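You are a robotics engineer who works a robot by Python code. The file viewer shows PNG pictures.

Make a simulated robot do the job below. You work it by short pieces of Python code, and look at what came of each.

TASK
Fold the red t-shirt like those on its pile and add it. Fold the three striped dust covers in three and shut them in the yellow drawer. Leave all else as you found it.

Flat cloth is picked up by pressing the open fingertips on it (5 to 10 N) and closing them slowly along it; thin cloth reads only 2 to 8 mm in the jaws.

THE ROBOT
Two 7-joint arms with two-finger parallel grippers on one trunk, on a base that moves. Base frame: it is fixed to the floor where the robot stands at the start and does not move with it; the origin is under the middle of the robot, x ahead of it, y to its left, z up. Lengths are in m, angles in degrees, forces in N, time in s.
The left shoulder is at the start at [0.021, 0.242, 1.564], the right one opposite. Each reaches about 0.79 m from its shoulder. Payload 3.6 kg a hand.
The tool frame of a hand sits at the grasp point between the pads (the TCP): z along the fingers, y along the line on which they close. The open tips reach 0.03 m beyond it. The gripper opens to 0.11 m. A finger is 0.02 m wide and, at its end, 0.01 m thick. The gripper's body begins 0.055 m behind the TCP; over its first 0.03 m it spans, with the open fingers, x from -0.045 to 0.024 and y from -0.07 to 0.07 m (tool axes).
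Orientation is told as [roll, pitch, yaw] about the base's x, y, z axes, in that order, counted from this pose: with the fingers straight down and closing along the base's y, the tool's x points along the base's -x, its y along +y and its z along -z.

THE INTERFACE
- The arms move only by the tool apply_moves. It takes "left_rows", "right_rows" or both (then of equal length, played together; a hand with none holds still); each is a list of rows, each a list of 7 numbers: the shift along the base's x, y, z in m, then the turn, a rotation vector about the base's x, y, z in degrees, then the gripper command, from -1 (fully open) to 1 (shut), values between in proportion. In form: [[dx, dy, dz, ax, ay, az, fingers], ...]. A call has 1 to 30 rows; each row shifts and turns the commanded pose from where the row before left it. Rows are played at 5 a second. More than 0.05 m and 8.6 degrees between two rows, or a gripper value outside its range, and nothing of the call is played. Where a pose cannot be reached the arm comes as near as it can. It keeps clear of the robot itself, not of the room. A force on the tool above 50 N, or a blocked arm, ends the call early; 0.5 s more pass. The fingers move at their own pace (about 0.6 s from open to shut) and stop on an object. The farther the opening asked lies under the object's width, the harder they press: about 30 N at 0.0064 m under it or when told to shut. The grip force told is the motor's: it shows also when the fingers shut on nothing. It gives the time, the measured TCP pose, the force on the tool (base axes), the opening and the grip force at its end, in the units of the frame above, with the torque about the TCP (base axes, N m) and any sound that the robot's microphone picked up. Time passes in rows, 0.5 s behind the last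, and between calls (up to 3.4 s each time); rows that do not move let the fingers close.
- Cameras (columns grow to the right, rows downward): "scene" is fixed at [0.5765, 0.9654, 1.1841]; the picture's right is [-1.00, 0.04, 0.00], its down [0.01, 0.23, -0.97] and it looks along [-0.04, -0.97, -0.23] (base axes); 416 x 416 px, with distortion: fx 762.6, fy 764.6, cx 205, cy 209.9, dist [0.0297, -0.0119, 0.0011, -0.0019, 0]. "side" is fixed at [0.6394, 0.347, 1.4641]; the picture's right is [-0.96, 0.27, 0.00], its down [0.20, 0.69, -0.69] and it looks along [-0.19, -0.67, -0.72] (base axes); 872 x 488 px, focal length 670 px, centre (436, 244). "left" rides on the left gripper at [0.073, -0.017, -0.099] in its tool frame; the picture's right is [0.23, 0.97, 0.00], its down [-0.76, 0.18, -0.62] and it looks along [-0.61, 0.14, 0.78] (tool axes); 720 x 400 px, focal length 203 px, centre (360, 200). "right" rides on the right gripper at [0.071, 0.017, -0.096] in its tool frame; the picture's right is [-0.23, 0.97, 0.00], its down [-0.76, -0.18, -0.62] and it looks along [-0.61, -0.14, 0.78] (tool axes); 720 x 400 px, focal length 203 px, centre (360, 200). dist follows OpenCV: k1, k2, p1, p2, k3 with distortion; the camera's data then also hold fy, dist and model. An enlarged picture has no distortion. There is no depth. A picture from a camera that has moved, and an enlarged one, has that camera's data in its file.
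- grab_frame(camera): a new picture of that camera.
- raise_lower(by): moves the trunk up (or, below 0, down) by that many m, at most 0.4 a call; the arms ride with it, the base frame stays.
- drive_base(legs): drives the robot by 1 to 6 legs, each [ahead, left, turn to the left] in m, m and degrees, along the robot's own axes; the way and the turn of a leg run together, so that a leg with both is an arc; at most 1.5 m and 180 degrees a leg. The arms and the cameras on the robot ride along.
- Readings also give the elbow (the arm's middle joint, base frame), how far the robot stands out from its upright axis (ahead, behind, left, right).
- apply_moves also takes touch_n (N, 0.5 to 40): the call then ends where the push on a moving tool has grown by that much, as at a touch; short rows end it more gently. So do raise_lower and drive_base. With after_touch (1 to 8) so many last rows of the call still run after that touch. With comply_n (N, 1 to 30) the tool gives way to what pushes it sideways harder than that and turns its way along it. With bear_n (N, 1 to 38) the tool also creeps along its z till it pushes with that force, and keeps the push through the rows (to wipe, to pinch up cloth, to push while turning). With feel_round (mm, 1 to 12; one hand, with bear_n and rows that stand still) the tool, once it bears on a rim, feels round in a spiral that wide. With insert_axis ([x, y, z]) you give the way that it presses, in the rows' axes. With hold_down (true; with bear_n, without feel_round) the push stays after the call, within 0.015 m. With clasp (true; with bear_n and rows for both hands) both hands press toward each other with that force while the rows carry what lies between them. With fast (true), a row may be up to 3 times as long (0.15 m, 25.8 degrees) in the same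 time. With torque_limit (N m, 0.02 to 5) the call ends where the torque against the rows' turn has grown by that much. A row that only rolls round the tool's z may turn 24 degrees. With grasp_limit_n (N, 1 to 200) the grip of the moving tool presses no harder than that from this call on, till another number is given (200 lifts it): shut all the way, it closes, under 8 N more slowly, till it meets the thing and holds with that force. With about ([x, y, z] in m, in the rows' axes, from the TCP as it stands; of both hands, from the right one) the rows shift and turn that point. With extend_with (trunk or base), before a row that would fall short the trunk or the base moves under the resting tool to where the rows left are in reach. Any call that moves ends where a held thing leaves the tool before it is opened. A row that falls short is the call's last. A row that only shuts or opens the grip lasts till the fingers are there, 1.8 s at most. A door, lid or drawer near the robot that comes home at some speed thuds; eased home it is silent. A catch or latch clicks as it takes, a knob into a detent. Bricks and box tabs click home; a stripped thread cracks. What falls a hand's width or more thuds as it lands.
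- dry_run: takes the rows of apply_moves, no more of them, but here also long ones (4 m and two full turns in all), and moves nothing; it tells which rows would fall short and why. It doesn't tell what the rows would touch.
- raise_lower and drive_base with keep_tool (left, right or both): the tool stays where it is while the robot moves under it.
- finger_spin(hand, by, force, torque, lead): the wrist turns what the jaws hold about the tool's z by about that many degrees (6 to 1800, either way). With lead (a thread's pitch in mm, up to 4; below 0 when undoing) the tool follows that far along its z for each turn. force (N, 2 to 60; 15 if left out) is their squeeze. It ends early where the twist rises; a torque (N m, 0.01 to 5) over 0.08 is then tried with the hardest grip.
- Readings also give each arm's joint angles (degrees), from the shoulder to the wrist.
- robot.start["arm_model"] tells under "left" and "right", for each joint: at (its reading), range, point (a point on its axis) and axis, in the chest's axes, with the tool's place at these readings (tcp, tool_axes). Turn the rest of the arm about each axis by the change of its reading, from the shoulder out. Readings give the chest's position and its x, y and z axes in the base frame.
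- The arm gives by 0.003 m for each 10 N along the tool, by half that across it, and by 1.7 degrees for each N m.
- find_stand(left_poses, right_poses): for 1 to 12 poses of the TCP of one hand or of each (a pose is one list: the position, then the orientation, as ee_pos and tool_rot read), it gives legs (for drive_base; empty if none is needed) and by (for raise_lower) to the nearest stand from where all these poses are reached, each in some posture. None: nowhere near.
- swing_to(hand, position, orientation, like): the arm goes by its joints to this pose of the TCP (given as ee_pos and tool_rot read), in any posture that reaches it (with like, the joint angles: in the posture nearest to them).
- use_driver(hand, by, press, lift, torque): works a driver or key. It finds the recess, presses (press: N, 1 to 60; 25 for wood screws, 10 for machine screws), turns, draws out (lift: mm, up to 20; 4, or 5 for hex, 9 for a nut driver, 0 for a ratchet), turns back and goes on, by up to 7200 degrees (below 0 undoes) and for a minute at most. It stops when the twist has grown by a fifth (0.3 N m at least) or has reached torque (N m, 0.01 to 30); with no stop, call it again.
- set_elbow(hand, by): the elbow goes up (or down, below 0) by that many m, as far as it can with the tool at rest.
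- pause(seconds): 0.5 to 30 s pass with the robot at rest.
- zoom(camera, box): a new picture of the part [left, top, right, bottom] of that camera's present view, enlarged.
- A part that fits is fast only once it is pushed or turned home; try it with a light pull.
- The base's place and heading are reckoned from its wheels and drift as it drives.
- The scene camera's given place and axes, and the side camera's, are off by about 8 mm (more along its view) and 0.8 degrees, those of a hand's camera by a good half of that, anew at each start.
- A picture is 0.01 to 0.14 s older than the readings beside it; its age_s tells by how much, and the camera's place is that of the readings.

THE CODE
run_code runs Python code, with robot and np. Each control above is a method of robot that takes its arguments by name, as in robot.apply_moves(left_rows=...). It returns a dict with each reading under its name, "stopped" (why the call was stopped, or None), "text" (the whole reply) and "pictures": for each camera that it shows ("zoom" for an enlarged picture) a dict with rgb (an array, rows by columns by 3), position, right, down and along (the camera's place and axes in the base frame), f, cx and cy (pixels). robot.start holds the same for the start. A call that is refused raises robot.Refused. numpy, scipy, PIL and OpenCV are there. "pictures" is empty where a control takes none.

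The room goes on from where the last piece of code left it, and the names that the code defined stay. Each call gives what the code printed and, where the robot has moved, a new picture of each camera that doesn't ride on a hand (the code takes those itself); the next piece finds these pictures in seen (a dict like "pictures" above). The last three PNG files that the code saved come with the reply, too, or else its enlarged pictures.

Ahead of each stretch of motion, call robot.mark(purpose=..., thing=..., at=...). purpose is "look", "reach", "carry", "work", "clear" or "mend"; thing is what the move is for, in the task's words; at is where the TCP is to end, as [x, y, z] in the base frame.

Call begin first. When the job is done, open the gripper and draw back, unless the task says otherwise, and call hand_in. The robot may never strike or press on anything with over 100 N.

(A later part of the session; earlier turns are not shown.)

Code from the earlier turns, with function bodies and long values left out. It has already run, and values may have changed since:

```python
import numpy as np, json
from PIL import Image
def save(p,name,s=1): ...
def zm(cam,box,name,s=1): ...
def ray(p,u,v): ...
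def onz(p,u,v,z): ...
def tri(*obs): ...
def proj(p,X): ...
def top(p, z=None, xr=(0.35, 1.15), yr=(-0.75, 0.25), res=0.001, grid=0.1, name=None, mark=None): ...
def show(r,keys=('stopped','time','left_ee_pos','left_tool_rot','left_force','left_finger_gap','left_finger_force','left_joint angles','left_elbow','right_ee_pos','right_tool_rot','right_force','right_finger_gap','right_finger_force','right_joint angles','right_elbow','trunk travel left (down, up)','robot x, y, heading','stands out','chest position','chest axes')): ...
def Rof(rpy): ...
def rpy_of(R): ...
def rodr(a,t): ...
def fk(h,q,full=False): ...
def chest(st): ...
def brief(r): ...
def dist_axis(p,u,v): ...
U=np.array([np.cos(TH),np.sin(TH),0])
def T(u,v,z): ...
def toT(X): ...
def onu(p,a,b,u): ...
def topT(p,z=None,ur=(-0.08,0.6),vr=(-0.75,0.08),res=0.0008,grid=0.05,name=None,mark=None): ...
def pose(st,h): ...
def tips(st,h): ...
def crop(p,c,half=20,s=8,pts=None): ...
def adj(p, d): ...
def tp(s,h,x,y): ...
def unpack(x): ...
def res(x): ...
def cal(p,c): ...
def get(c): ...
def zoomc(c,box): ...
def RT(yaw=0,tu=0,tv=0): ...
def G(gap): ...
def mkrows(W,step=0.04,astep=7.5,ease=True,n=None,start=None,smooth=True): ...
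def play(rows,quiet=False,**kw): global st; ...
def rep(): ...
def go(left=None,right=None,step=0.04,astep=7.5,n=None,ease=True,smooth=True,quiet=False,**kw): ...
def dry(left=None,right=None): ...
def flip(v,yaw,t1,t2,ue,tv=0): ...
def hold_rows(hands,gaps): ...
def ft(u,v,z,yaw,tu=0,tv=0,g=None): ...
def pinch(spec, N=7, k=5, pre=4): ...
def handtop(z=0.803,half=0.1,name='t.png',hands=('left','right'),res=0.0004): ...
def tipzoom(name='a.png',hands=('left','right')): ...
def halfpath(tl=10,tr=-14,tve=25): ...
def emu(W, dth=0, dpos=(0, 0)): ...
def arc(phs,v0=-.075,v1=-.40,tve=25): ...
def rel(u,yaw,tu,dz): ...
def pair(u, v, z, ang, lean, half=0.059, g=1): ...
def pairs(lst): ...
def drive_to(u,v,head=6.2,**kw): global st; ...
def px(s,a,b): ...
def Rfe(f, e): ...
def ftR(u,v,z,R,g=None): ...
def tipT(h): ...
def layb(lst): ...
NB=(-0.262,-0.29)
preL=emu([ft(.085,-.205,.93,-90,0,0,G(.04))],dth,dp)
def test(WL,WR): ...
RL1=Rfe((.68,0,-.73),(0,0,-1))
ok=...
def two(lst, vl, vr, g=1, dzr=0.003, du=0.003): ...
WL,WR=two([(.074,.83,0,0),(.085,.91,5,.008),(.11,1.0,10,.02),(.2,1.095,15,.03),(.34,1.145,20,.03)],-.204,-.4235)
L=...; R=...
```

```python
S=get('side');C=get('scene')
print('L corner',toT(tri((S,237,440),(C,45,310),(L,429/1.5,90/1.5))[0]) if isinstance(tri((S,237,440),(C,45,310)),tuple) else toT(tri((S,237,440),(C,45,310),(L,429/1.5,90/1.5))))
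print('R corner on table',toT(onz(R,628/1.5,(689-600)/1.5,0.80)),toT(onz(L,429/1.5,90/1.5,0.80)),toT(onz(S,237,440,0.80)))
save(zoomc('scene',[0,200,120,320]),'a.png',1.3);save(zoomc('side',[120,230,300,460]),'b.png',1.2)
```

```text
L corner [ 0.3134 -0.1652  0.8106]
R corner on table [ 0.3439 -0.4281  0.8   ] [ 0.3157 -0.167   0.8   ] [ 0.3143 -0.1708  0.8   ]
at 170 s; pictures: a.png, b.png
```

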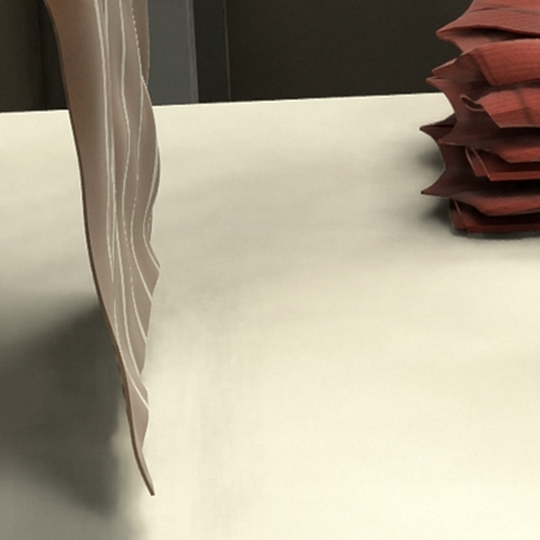

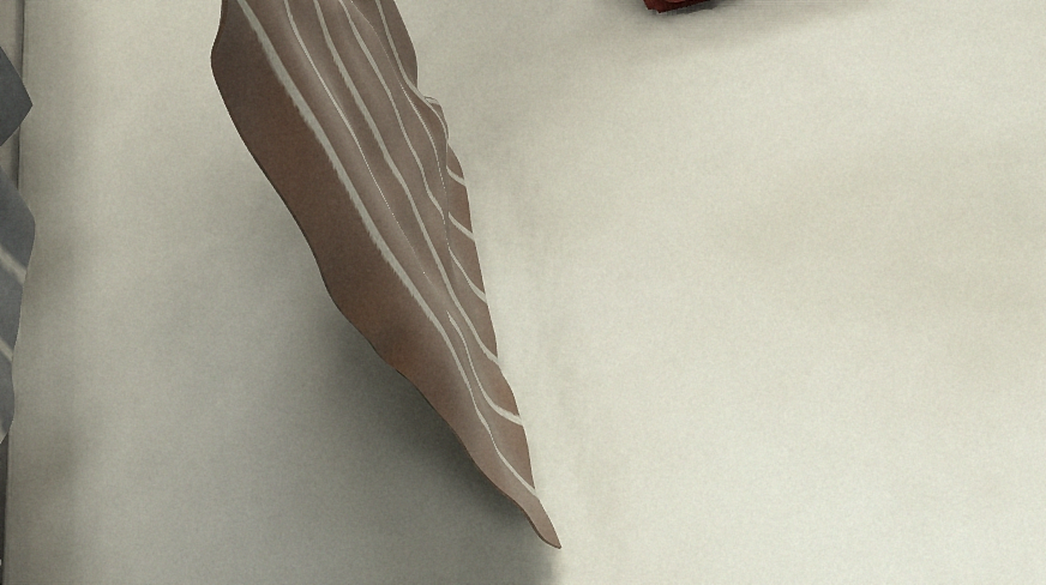

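```python
WL,WR=two([(.325,1.135,20),(.28,1.125,19),(.235,1.10,17),(.19,1.055,14),(.15,1.005,10)],-.173,-.393)
WL2,WR2=two([(.10,.945,5),(.066,.895,0),(.09,.875,-8),(.13,.845,-17),(.158,.815,-22)],-.173,-.393)
if 'every row' in dry(WL+WL2,WR+WR2):
    robot.mark(purpose='work',thing='brown striped dust cover',at=[float(x) for x in WR2[-1][0]])
    go(WL,WR,step=.02)
    save(zoomc('scene',[0,130,230,360]),'b.png',1.6)
    L=get('left');R=get('right');S=get('side')
    Image.fromarray(np.hstack([topT(p,z=0.802,ur=(0.05,0.42),vr=(-0.5,-0.1),res=0.0008) for p in(S,L,R)])).save('c.png')
```

```text
every row is in reach
t=173.5 stopped=None
 L pos=[0.5871, -0.0615, 1.0349] rot=[10.4, 0.4, -83.4] F=[0.0, 0.1, 0.0] gap=0.0025 gf=30.0 q=[108.8, 36.5, -96.9, 126.3, 118.5, -102.7, 33.2] elbow=[0.4921, 0.215, 1.2461]
 R pos=[0.6133, -0.28, 1.0373] rot=[-10.0, -0.2, 96.2] F=[0.2, -0.4, -0.3] gap=0.0022 gf=23.4 q=[87.9, 31.7, -74.0, 123.4, 125.2, -129.5, 43.9] elbow=[0.579, -0.5659, 1.1579]
 base=[0.2036, -0.2163, 5.4] chest=[0.248, -0.2133, 1.2003] cx=[0.9865, 0.0919, -0.1359] trunk=[-0.315, 0.448] out=[0.45, 0.32, 0.47, 0.45]
  !! left joints allow a turn about the tool's z of: [240.0, -170.0]
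  !! right joints allow a turn about the tool's z of: [180.0, -230.0]
 T: L [ 0.1442 -0.1731  1.0349] R [ 0.1467 -0.3931  1.0373]
at 174 s; pictures: scene, side, b.png, c.png
```

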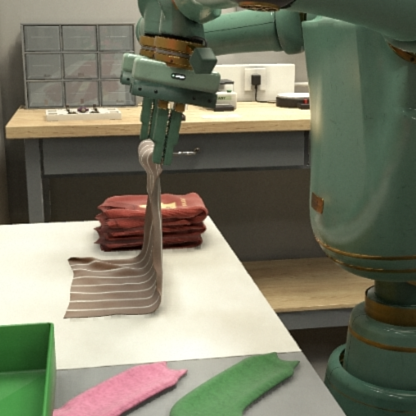

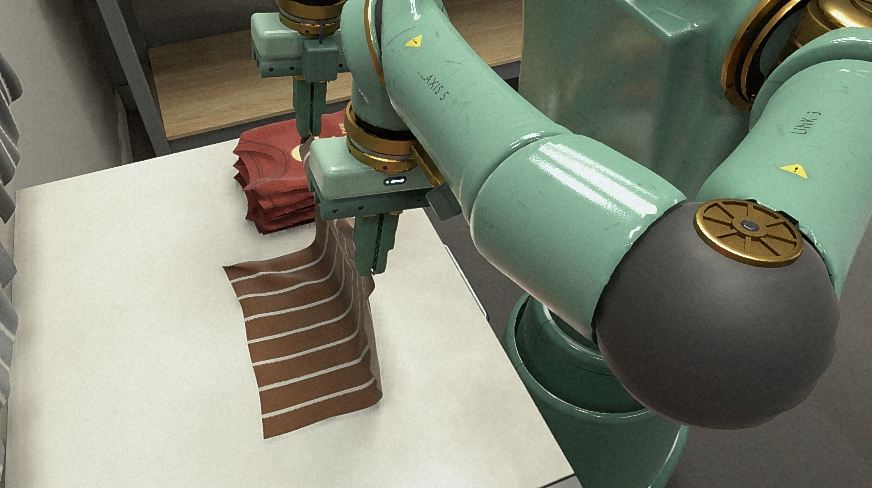

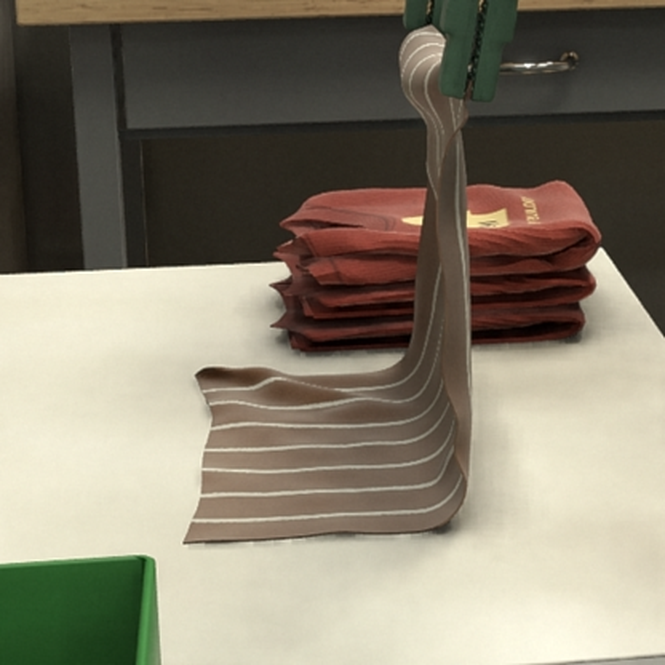

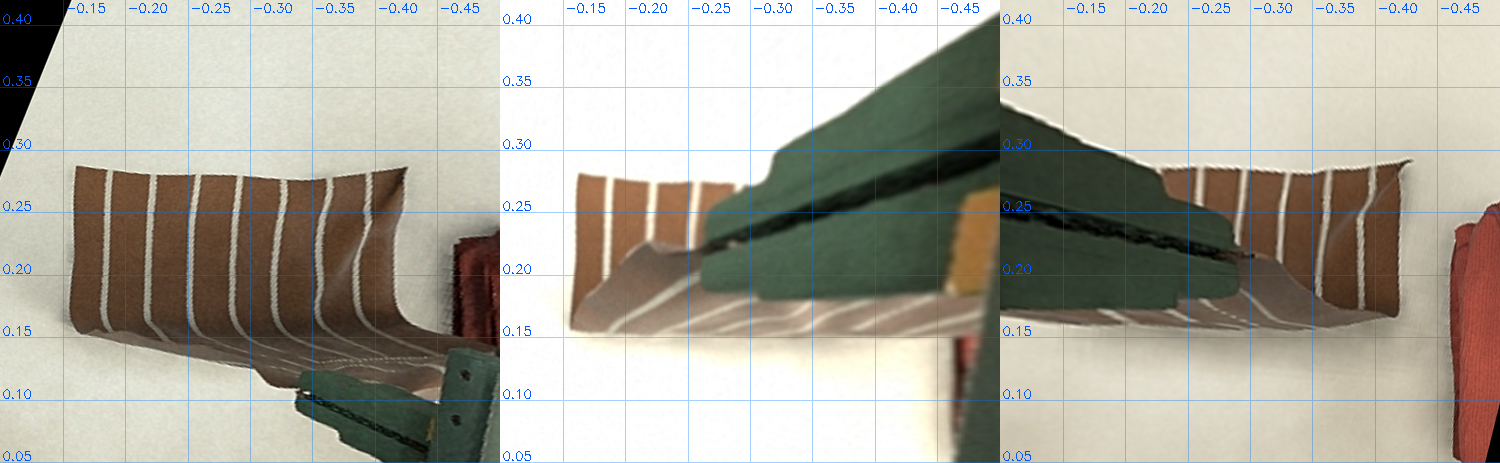

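```python
WL2,WR2=two([(.095,.945,5),(.042,.888,-2),(.06,.866,-9),(.095,.84,-17),(.124,.816,-22)],-.175,-.394)
if 'every row' in dry(WL2,WR2):
    robot.mark(purpose='work',thing='brown striped dust cover',at=[float(x) for x in WR2[-1][0]])
    go(WL2,WR2,step=.018)
    save(zoomc('scene',[30,190,260,340]),'b.png',1.6)
    L=get('left');R=get('right');S=get('side')
    Image.fromarray(np.hstack([topT(p,z=0.805,ur=(0.0,0.34),vr=(-0.48,-0.1),res=0.0008) for p in(S,L,R)])).save('c.png')
```

```text
every row is in reach
t=177.8 stopped=None
 L pos=[0.5786, -0.0646, 0.8439] rot=[-22.4, -0.5, -84.0] F=[0.2, -0.3, 0.5] gap=0.0025 gf=29.7 q=[82.3, 28.4, -102.1, 94.3, 124.9, -96.0, 4.2] elbow=[0.5081, 0.178, 1.1158]
 R pos=[0.6051, -0.2823, 0.8474] rot=[22.4, 0.1, 96.5] F=[-0.1, 0.6, 0.8] gap=0.0022 gf=23.1 q=[63.5, 24.4, -75.1, 91.5, 122.9, -125.1, 17.5] elbow=[0.5459, -0.5319, 1.039]
 base=[0.2036, -0.2163, 5.4] chest=[0.248, -0.213, 1.2012] cx=[0.9865, 0.0919, -0.1353] trunk=[-0.315, 0.448] out=[0.53, 0.32, 0.44, 0.42]
  !! left joints allow a turn about the tool's z of: [210.0, -200.0]
  !! right joints allow a turn about the tool's z of: [200.0, -210.0]
 T: L [ 0.1355 -0.1753  0.8439] R [ 0.1383 -0.3945  0.8474]
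at 178 s; pictures: scene, side, b.png, c.png
```

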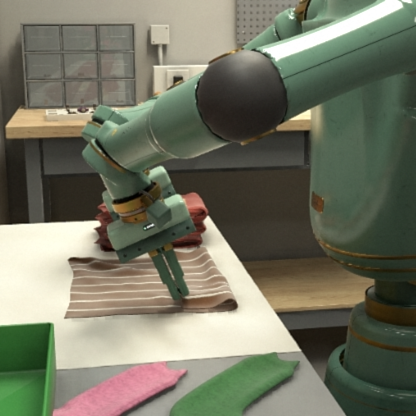

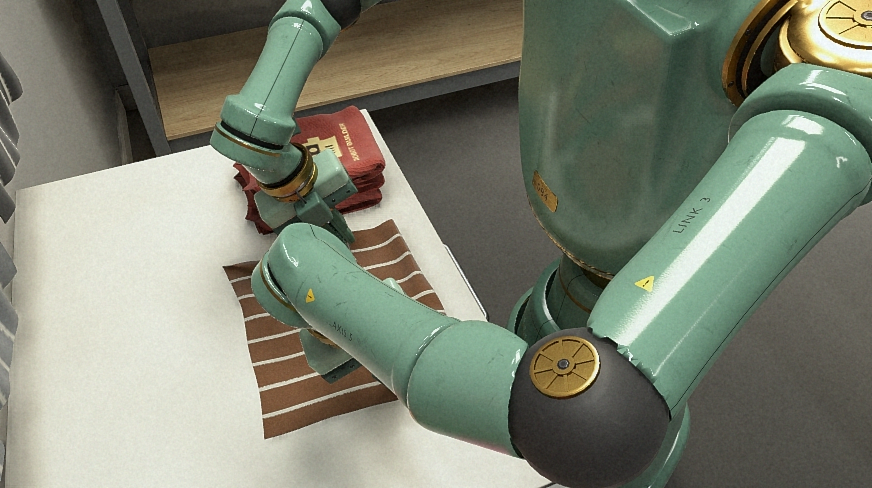

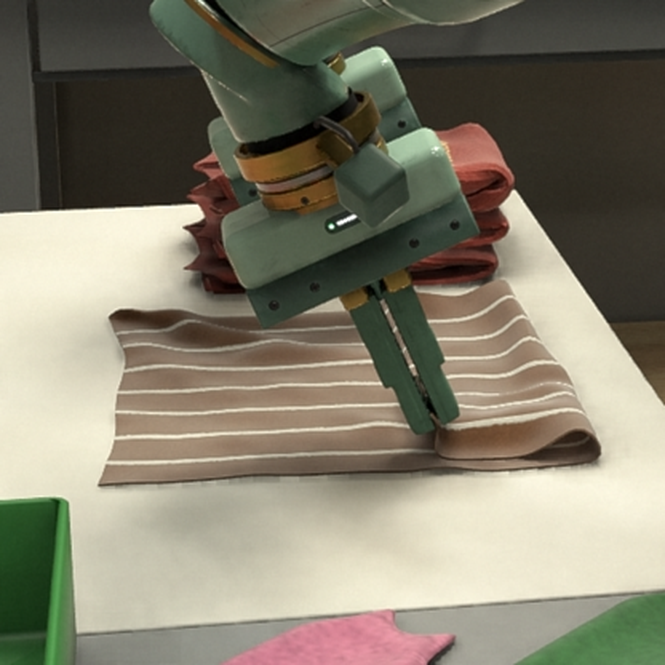

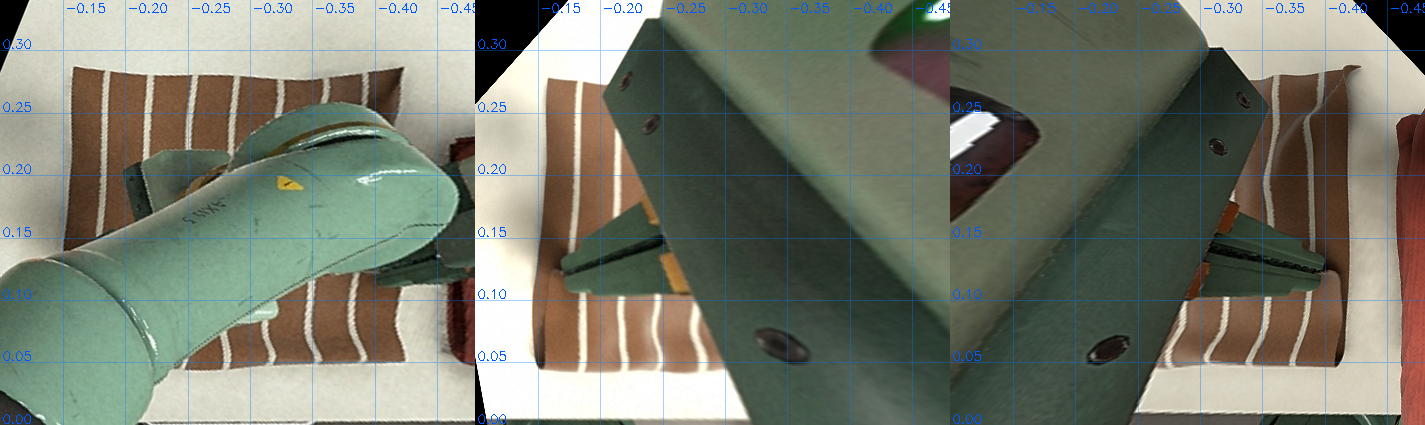

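```python
WL,WR=two([(.13,.815,-15,0,G(.016)),(.143,.814,-7,0,G(.034)),(.155,.816,0,0,G(.04))],-.175,-.394)
WL2=[ft(.175,-.177,.85,-90,0,0,G(.04)),ft(.25,-.183,.86,-90,0,0,G(.032))];WR2=[ft(.178,-.394,.853,90,0,0,G(.04)),ft(.255,-.396,.863,90,0,0,G(.032))]
robot.mark(purpose='clear',thing='brown striped dust cover',at=[float(x) for x in WR[-1][0]])
go(WL,WR,step=.007,quiet=True)
robot.mark(purpose='reach',thing='far corners of the brown striped dust cover',at=[float(x) for x in T(.27,-.397,.835)])
go(WL2,WR2,step=.035)
save(zoomc('scene',[30,190,260,340]),'b.png',1.6)
L=get('left');R=get('right');S=get('side')
Image.fromarray(np.hstack([topT(p,z=0.803,ur=(0.0,0.34),vr=(-0.48,-0.1),res=0.0006) for p in(L,R)])).save('c.png')
```

```text
t=181.4 stopped=None
 L pos=[0.6936, -0.0604, 0.8909] rot=[-0.1, 0.1, -83.6] F=[-0.1, 0.0, 0.3] gap=0.0323 gf=0.0 q=[88.1, 25.4, -97.7, 87.8, 109.5, -93.3, 2.8] elbow=[0.5219, 0.1641, 1.1461]
 R pos=[0.7222, -0.271, 0.8936] rot=[0.4, 0.1, 96.1] F=[0.0, 0.2, 0.3] gap=0.0325 gf=0.0 q=[68.1, 20.6, -67.1, 84.4, 102.9, -121.1, 7.1] elbow=[0.564, -0.5111, 1.0601]
 base=[0.2036, -0.2163, 5.4] chest=[0.2478, -0.2129, 1.2015] cx=[0.9866, 0.0919, -0.135] trunk=[-0.315, 0.448] out=[0.57, 0.32, 0.42, 0.4]
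  !! left joints allow a turn about the tool's z of: [180.0, -190.0]
  !! right joints allow a turn about the tool's z of: [170.0, -180.0]
 T: L [ 0.2502 -0.1835  0.8909] R [ 0.2559 -0.396   0.8936]
at 181 s; pictures: scene, side, b.png, c.png
```

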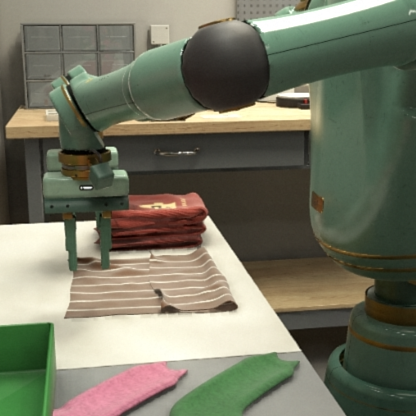

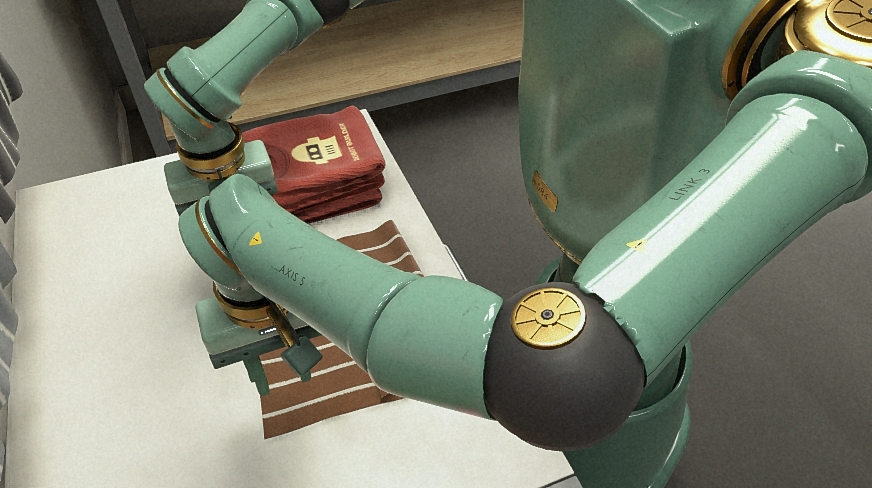

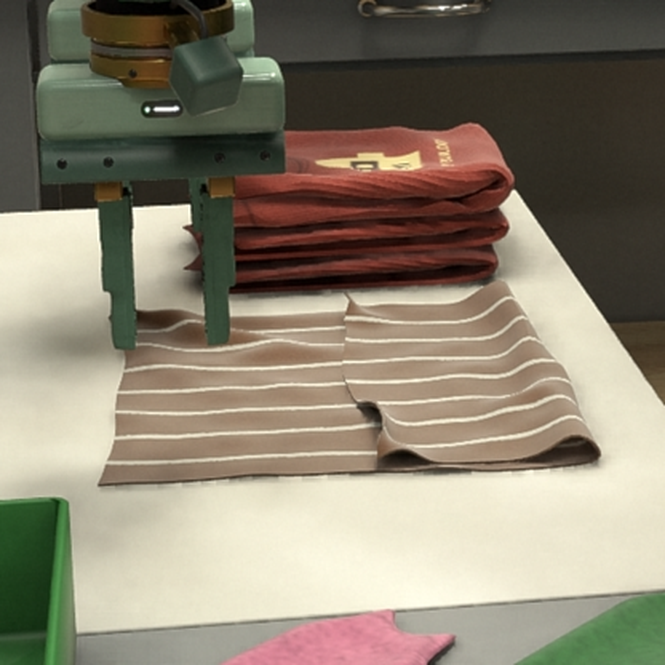

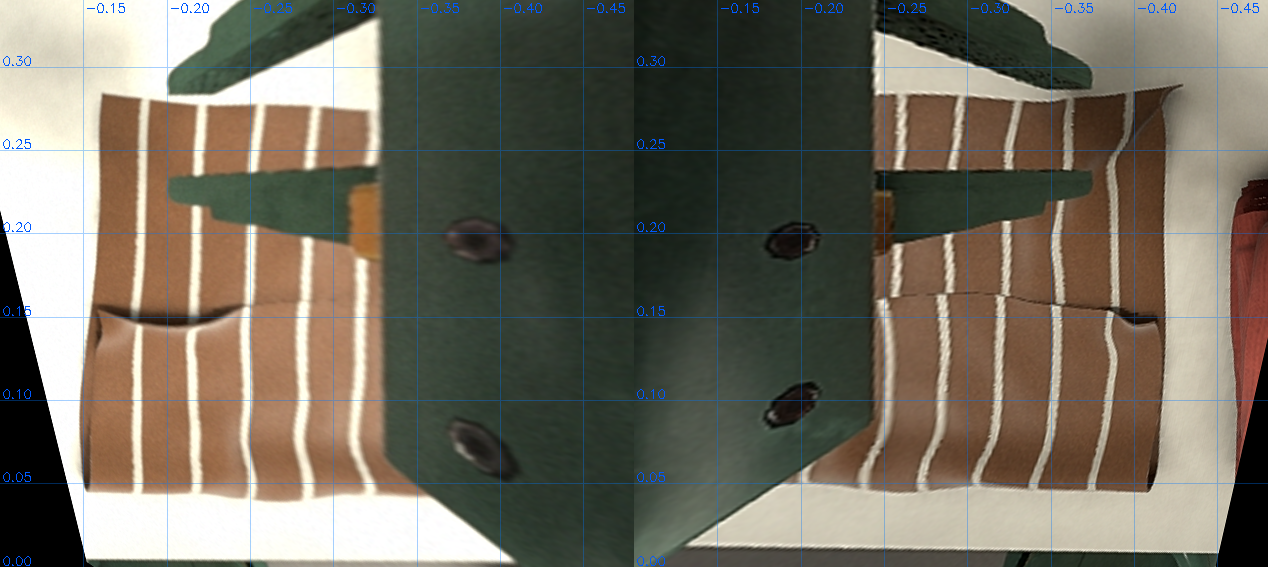

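```python
ok=go([ft(.267,-.184,.825,-90,0,0,G(.032)),ft(.269,-.184,.804,-90,0,0,G(.032))],[ft(.27,-.397,.829,90,0,0,G(.032)),ft(.272,-.397,.808,90,0,0,G(.032))],step=.025,quiet=True)
handtop(half=.07)
if ok:
    pinch({'left':(.032,-U*.012),'right':(.032,-U*.012)},N=6)
    tipzoom('a.png')
```

```text
t=185.5 stopped=None
 L pos=[0.7007, -0.0617, 0.8294] rot=[0.4, -0.1, -84.1] F=[1.7, -1.2, 5.2] gap=0.0025 gf=30.4 q=[80.6, 22.5, -97.6, 80.1, 101.5, -87.2, -3.3] elbow=[0.519, 0.1479, 1.108]
 R pos=[0.7267, -0.2706, 0.8346] rot=[-0.5, -0.1, 96.3] F=[1.1, 1.1, 7.3] gap=0.0026 gf=29.7 q=[62.0, 18.3, -66.5, 78.0, 91.2, -112.0, -2.5] elbow=[0.5489, -0.501, 1.0313]
 base=[0.2036, -0.2163, 5.4] chest=[0.2471, -0.2132, 1.2015] cx=[0.9867, 0.0919, -0.1344] trunk=[-0.315, 0.448] out=[0.58, 0.32, 0.4, 0.39]
  !! left joints allow a turn about the tool's z of: [170.0, -180.0]
  !! right joints allow a turn about the tool's z of: [170.0, -170.0]
 T: L [ 0.2572 -0.1856  0.8294] R [ 0.2605 -0.396   0.8346]
at 186 s; pictures: scene, side, t.png, a.png
```

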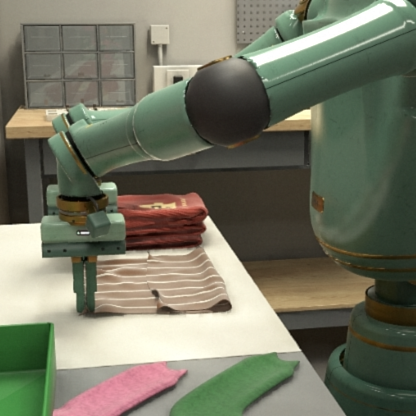

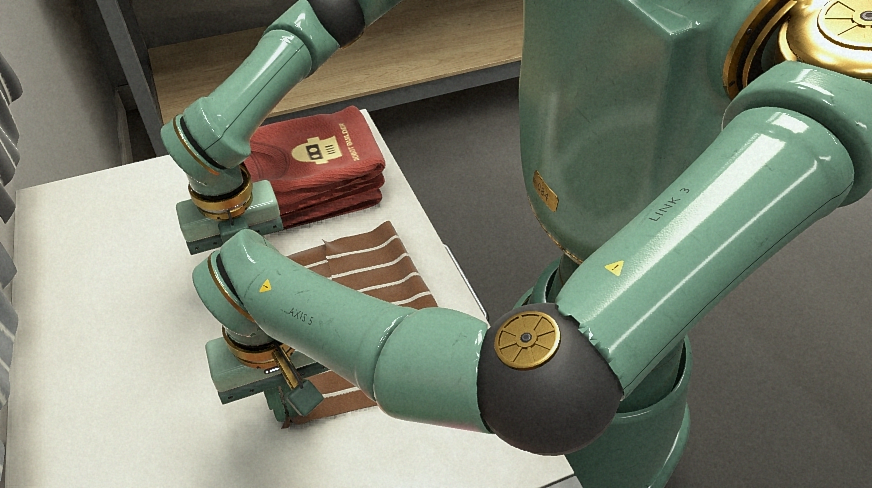

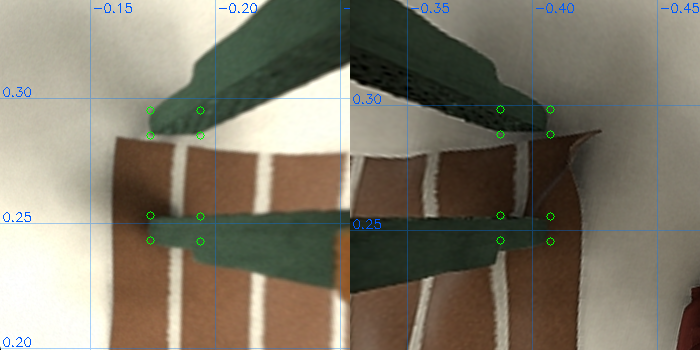

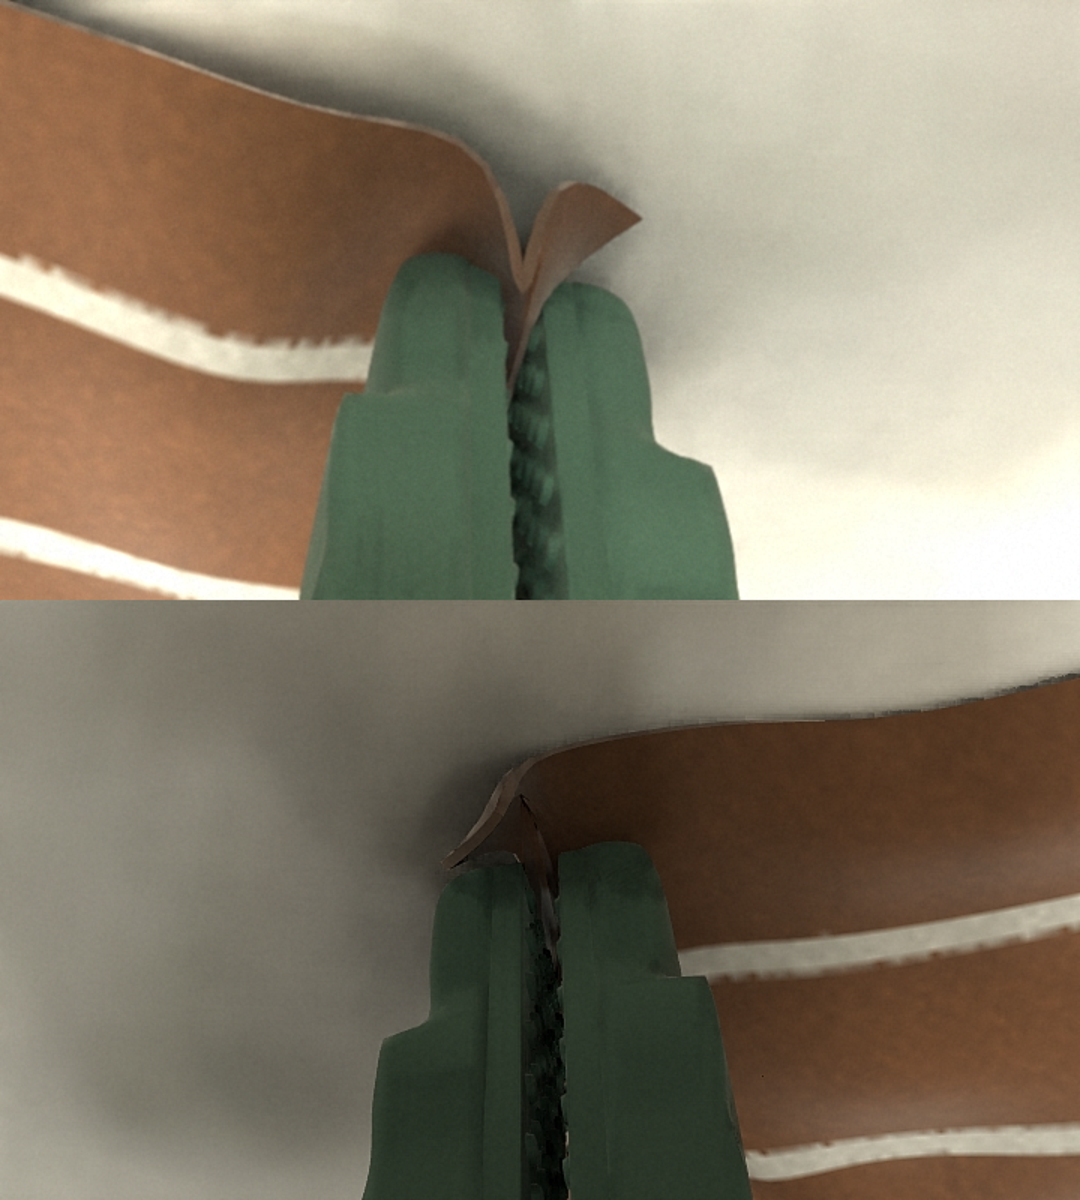

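```python
L=get('left');R=get('right');C=zoomc('scene',[40,220,260,330]);S=zoomc('side',[250,200,460,440])
Image.fromarray(np.hstack([topT(p,z=0.803,ur=(0.0,0.34),vr=(-0.48,-0.1),res=0.0008) for p in(L,R,S)])).save('c.png')
save(C,'b.png',1.6)
```

```text
at 186 s; pictures: c.png, b.png
```

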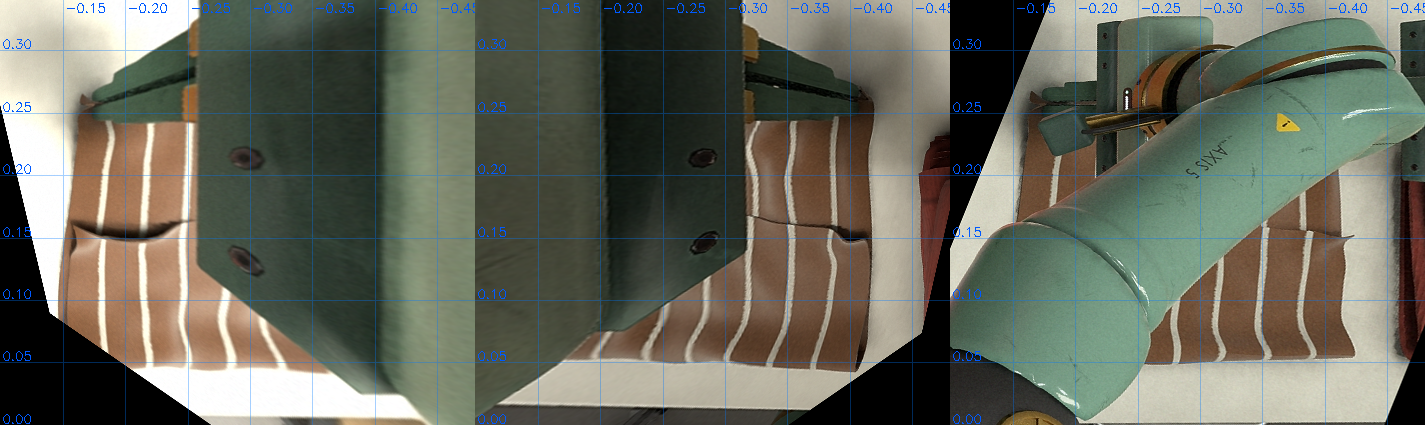

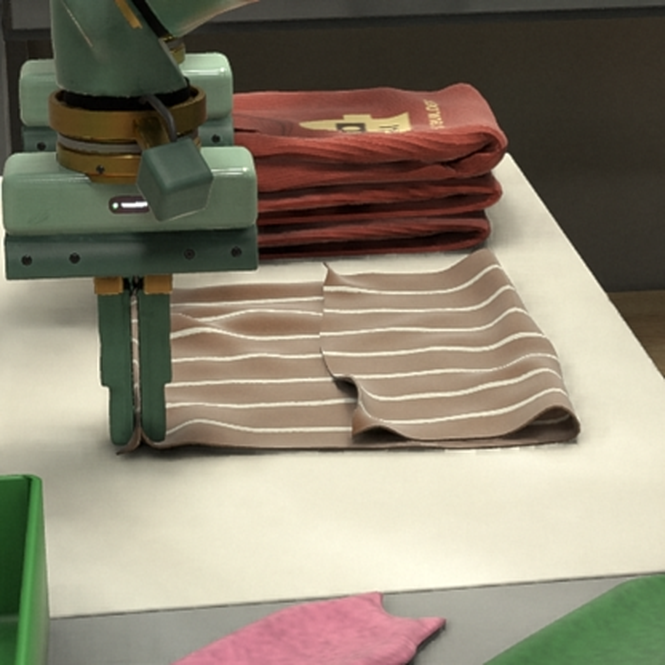

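```python
WL,WR=two([(.254,.82,0,0),(.232,.853,4,.002),(.193,.876,9,.004),(.152,.875,14,.006),(.12,.853,19,.007),(.099,.823,22,.007)],-.1855,-.396)
if 'every row' in dry(WL,WR):
    robot.mark(purpose='work',thing='brown striped dust cover',at=[float(x) for x in WR[-1][0]])
    go(WL,WR,step=.018)
    L=get('left');R=get('right');C=zoomc('scene',[40,220,260,330])
    Image.fromarray(np.hstack([topT(p,z=0.808,ur=(0.0,0.24),vr=(-0.48,-0.1),res=0.0006) for p in(L,R)])).save('c.png')
    save(C,'b.png',1.6)
```

```text
every row is in reach
t=188.9 stopped=None
 L pos=[0.532, -0.072, 0.8486] rot=[21.3, -0.1, -83.8] F=[0.2, -1.7, 0.0] gap=0.0025 gf=30.1 q=[79.9, 32.7, -112.5, 131.9, 67.7, -101.7, 51.6] elbow=[0.4898, 0.1988, 1.103]
 R pos=[0.5557, -0.2831, 0.8504] rot=[-21.8, 0.2, 96.1] F=[0.2, 1.5, -0.8] gap=0.0026 gf=30.0 q=[52.3, 32.9, -83.8, 130.1, 68.5, -122.2, 39.9] elbow=[0.4989, -0.578, 1.0031]
 base=[0.2036, -0.2163, 5.4] chest=[0.2478, -0.213, 1.2011] cx=[0.9865, 0.0919, -0.1353] trunk=[-0.315, 0.448] out=[0.4, 0.32, 0.46, 0.45]
  !! left joints allow a turn about the tool's z of: [240.0, -190.0]
  !! right joints allow a turn about the tool's z of: [190.0, -240.0]
 T: L [ 0.0883 -0.1776  0.8486] R [ 0.0891 -0.39    0.8504]
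at 189 s; pictures: scene, side, c.png, b.png
```

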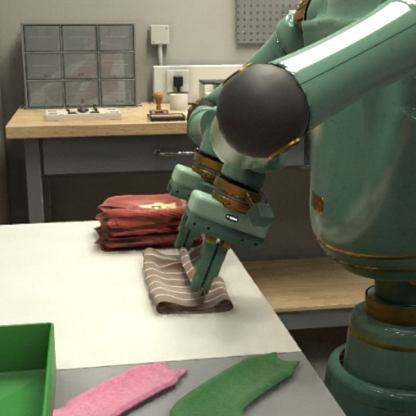

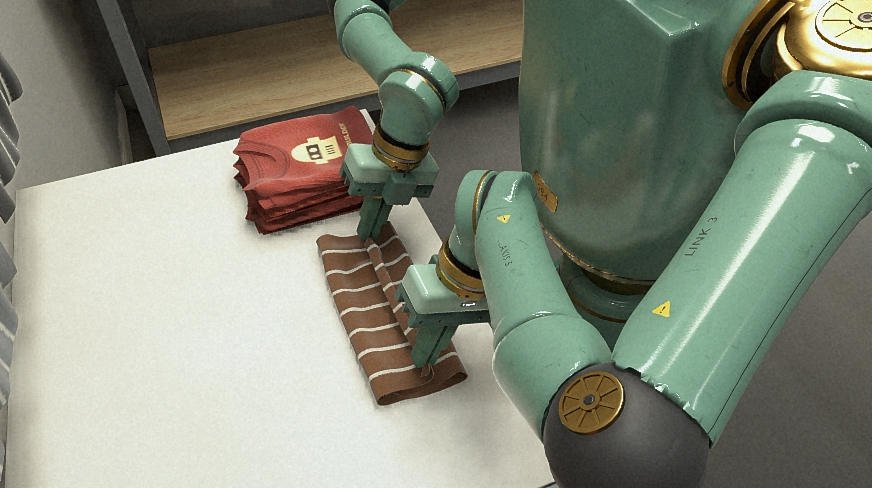

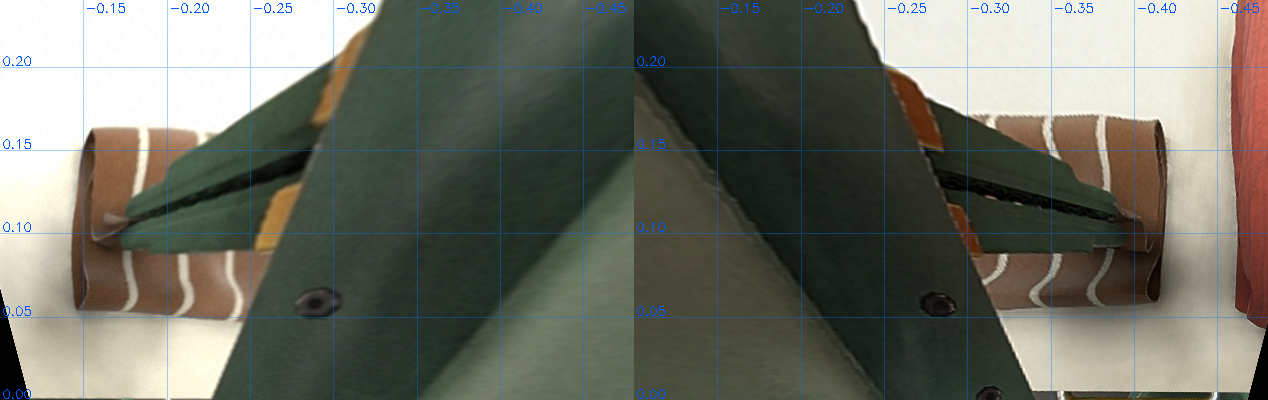

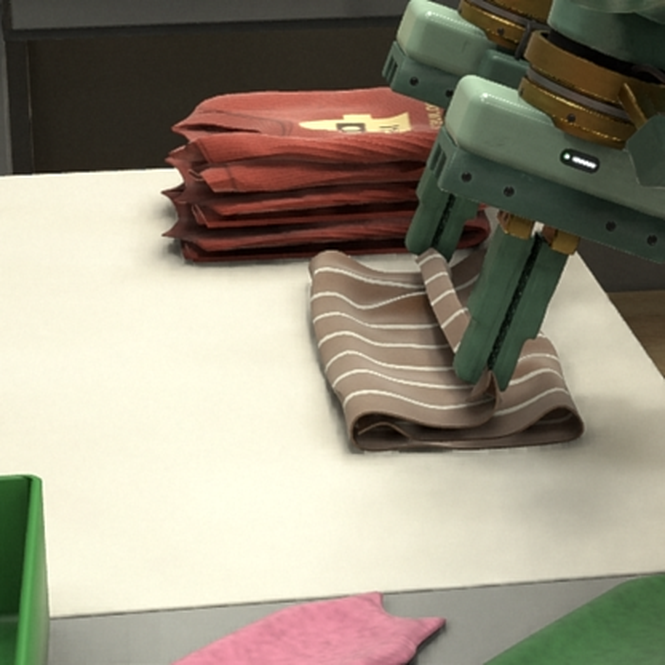

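```python
WL,WR=two([(.094,.821,15,0,G(.016)),(.082,.821,7,0,G(.034)),(.07,.824,0,0,G(.04))],-.178,-.39)
WL2,WR2=two([(.066,.86,0,0,G(.04)),(.11,.92,10,0,G(.04))],-.178,-.39)
robot.mark(purpose='clear',thing='brown striped dust cover',at=[float(x) for x in WR2[-1][0]])
go(WL,WR,step=.007,quiet=True)
go(WL2,WR2,step=.03)
L=get('left');R=get('right');C=zoomc('scene',[90,220,260,330])
Image.fromarray(np.hstack([topT(p,z=0.81,ur=(0.0,0.24),vr=(-0.48,-0.1),res=0.0006) for p in(L,R)])).save('c.png')
save(C,'b.png',1.6)
Image.fromarray(np.vstack([L['rgb'],R['rgb']])).resize((1080,1200)).save('a.png')
```

```text
t=192.2 stopped=None
 L pos=[0.5488, -0.0705, 0.9495] rot=[9.8, 0.3, -83.8] F=[-0.3, 0.2, -0.3] gap=0.0406 gf=0.1 q=[97.8, 34.8, -103.7, 132.1, 101.1, -98.3, 40.5] elbow=[0.5009, 0.209, 1.192]
 R pos=[0.5746, -0.281, 0.9515] rot=[-9.9, 0.3, 96.1] F=[0.1, -0.2, -0.5] gap=0.0386 gf=0.1 q=[74.2, 32.0, -79.0, 129.6, 108.5, -127.2, 46.5] elbow=[0.5599, -0.569, 1.0921]
 base=[0.2036, -0.2163, 5.4] chest=[0.2478, -0.213, 1.2015] cx=[0.9866, 0.0919, -0.1351] trunk=[-0.315, 0.448] out=[0.41, 0.32, 0.46, 0.45]
  !! left joints allow a turn about the tool's z of: [220.0, -130.0]
  !! right joints allow a turn about the tool's z of: [130.0, -230.0]
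 T: L [ 0.1052 -0.1779  0.9495] R [ 0.1081 -0.39    0.9515]
at 192 s; pictures: scene, side, c.png, b.png, a.png
```

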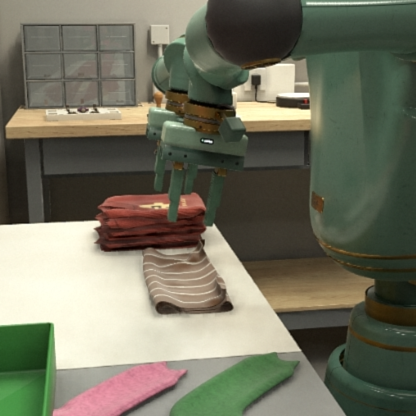

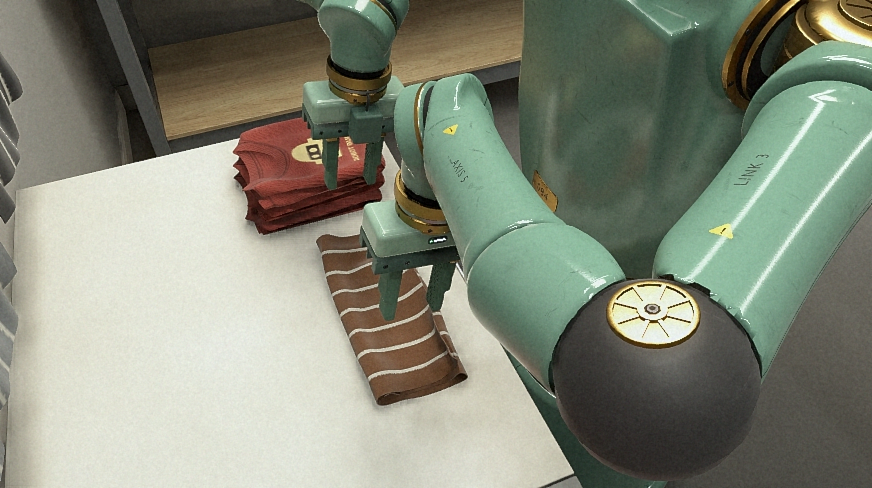

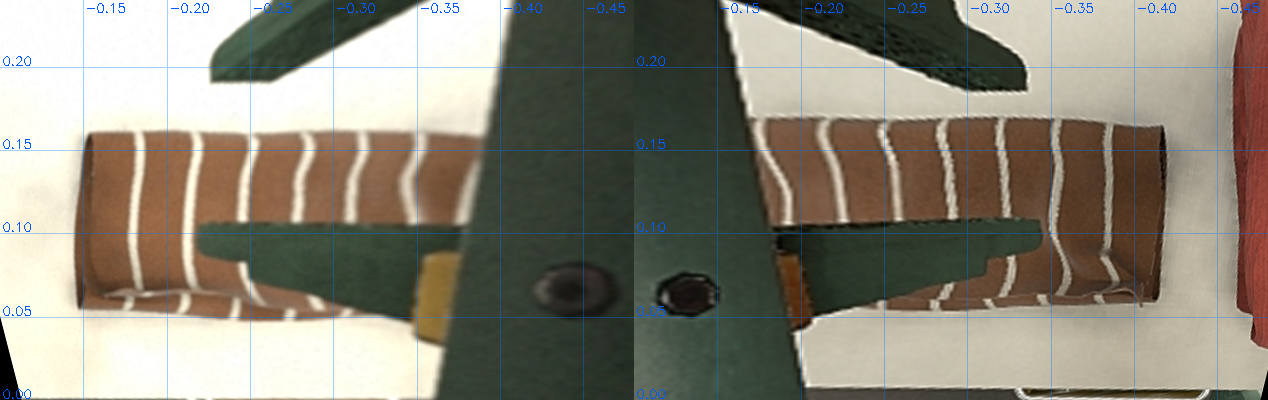

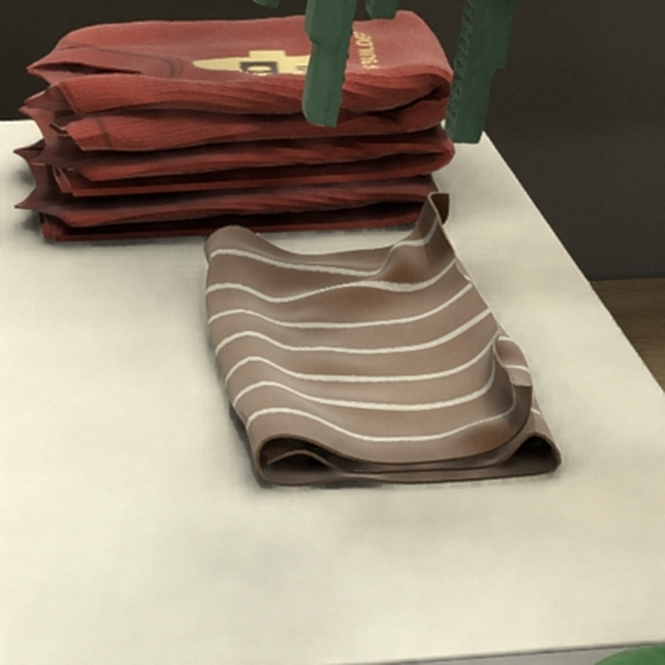

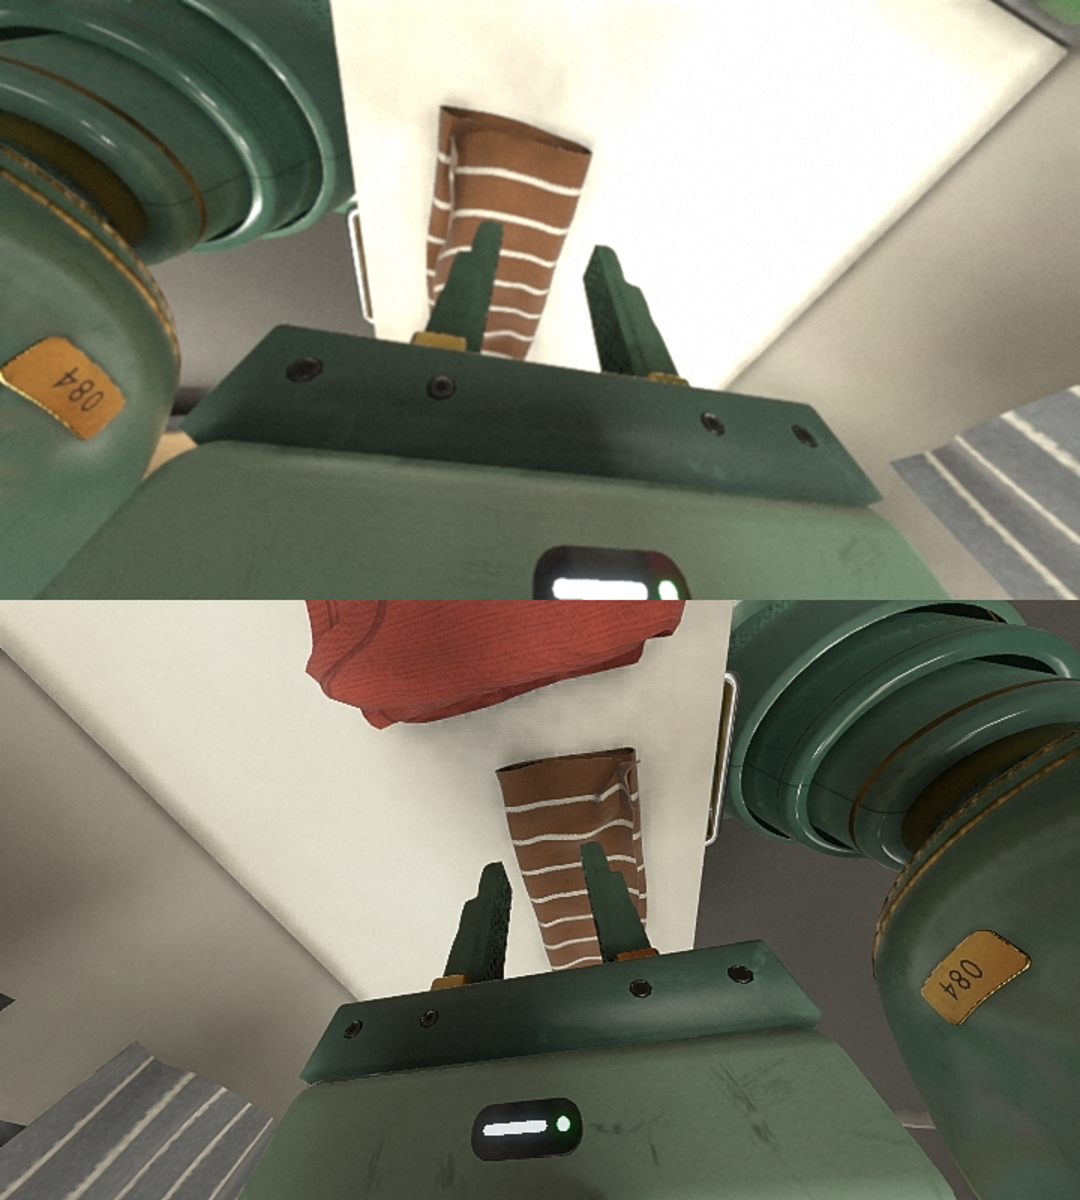

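```python
WL,WR=two([(.108,.86,10,0,G(.004)),(.098,.826,8,0,G(.004)),(.08,.818,4,0,G(.004)),(.068,.813,0,0,G(.004))],-.18,-.39)
robot.mark(purpose='work',thing='brown striped dust cover (smooth the flap)',at=[float(x) for x in WR[-1][0]])
if go(WL,WR,step=.016,quiet=True):
    play(hold_rows(('left','right'),[.004]*6),bear_n=5)
    save(zoomc('scene',[90,220,260,330]),'a.png',1.4)
    WL,WR=two([(.064,.825,0,0,G(.004)),(.075,.87,5,0,G(.015)),(.12,.92,12,0,G(.03))],-.18,-.39)
    robot.mark(purpose='clear',thing='brown striped dust cover',at=[float(x) for x in WR[-1][0]])
    go(WL,WR,step=.035)
    save(zoomc('scene',[90,220,260,330]),'b.png',1.4)
```

```text
t=196.3 stopped=None
 L pos=[0.5117, -0.0758, 0.8361] rot=[0.3, 0.1, -83.8] F=[-0.2, -0.2, 0.6] gap=0.004 gf=0.1 q=[81.4, 33.0, -109.1, 124.0, 88.6, -90.3, 34.5] elbow=[0.4931, 0.2, 1.1109]
 R pos=[0.5367, -0.2847, 0.837] rot=[-0.1, -0.2, 96.4] F=[0.0, -0.2, 0.7] gap=0.0032 gf=0.3 q=[55.3, 32.2, -80.1, 121.9, 92.3, -118.3, 33.3] elbow=[0.511, -0.5739, 1.014]
 base=[0.2036, -0.2163, 5.4] chest=[0.2478, -0.213, 1.2008] cx=[0.9865, 0.0919, -0.1355] trunk=[-0.315, 0.448] out=[0.4, 0.32, 0.46, 0.45]
  !! left_mean force: [0.09, -0.05, 0.58]
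  !! right_mean force: [0.06, 0.08, 0.4]
  !! left joints allow a turn about the tool's z of: [200.0, -130.0]
  !! right joints allow a turn about the tool's z of: [140.0, -200.0]
 T: L [ 0.0677 -0.1792  0.8361] R [ 0.07   -0.3895  0.837 ]
t=198.1 stopped=None
 L pos=[0.5574, -0.0726, 0.9493] rot=[11.8, -0.1, -83.8] F=[0.1, 0.5, -0.3] gap=0.031 gf=0.1 q=[97.9, 34.4, -104.1, 131.5, 98.7, -97.7, 40.6] elbow=[0.502, 0.207, 1.193]
 R pos=[0.5834, -0.2807, 0.9523] rot=[-12.1, 0.2, 96.0] F=[0.2, -0.5, -0.6] gap=0.0305 gf=0.1 q=[73.6, 32.2, -78.4, 129.3, 106.0, -127.3, 45.5] elbow=[0.5589, -0.5698, 1.0902]
 base=[0.2036, -0.2163, 5.4] chest=[0.2476, -0.213, 1.2015] cx=[0.9866, 0.0919, -0.1349] trunk=[-0.315, 0.448] out=[0.42, 0.32, 0.46, 0.45]
  !! left joints allow a turn about the tool's z of: [220.0, -130.0]
  !! right joints allow a turn about the tool's z of: [130.0, -230.0]
 T: L [ 0.1135 -0.1809  0.9493] R [ 0.1169 -0.3906  0.9523]
at 198 s; pictures: scene, side, a.png, b.png
```

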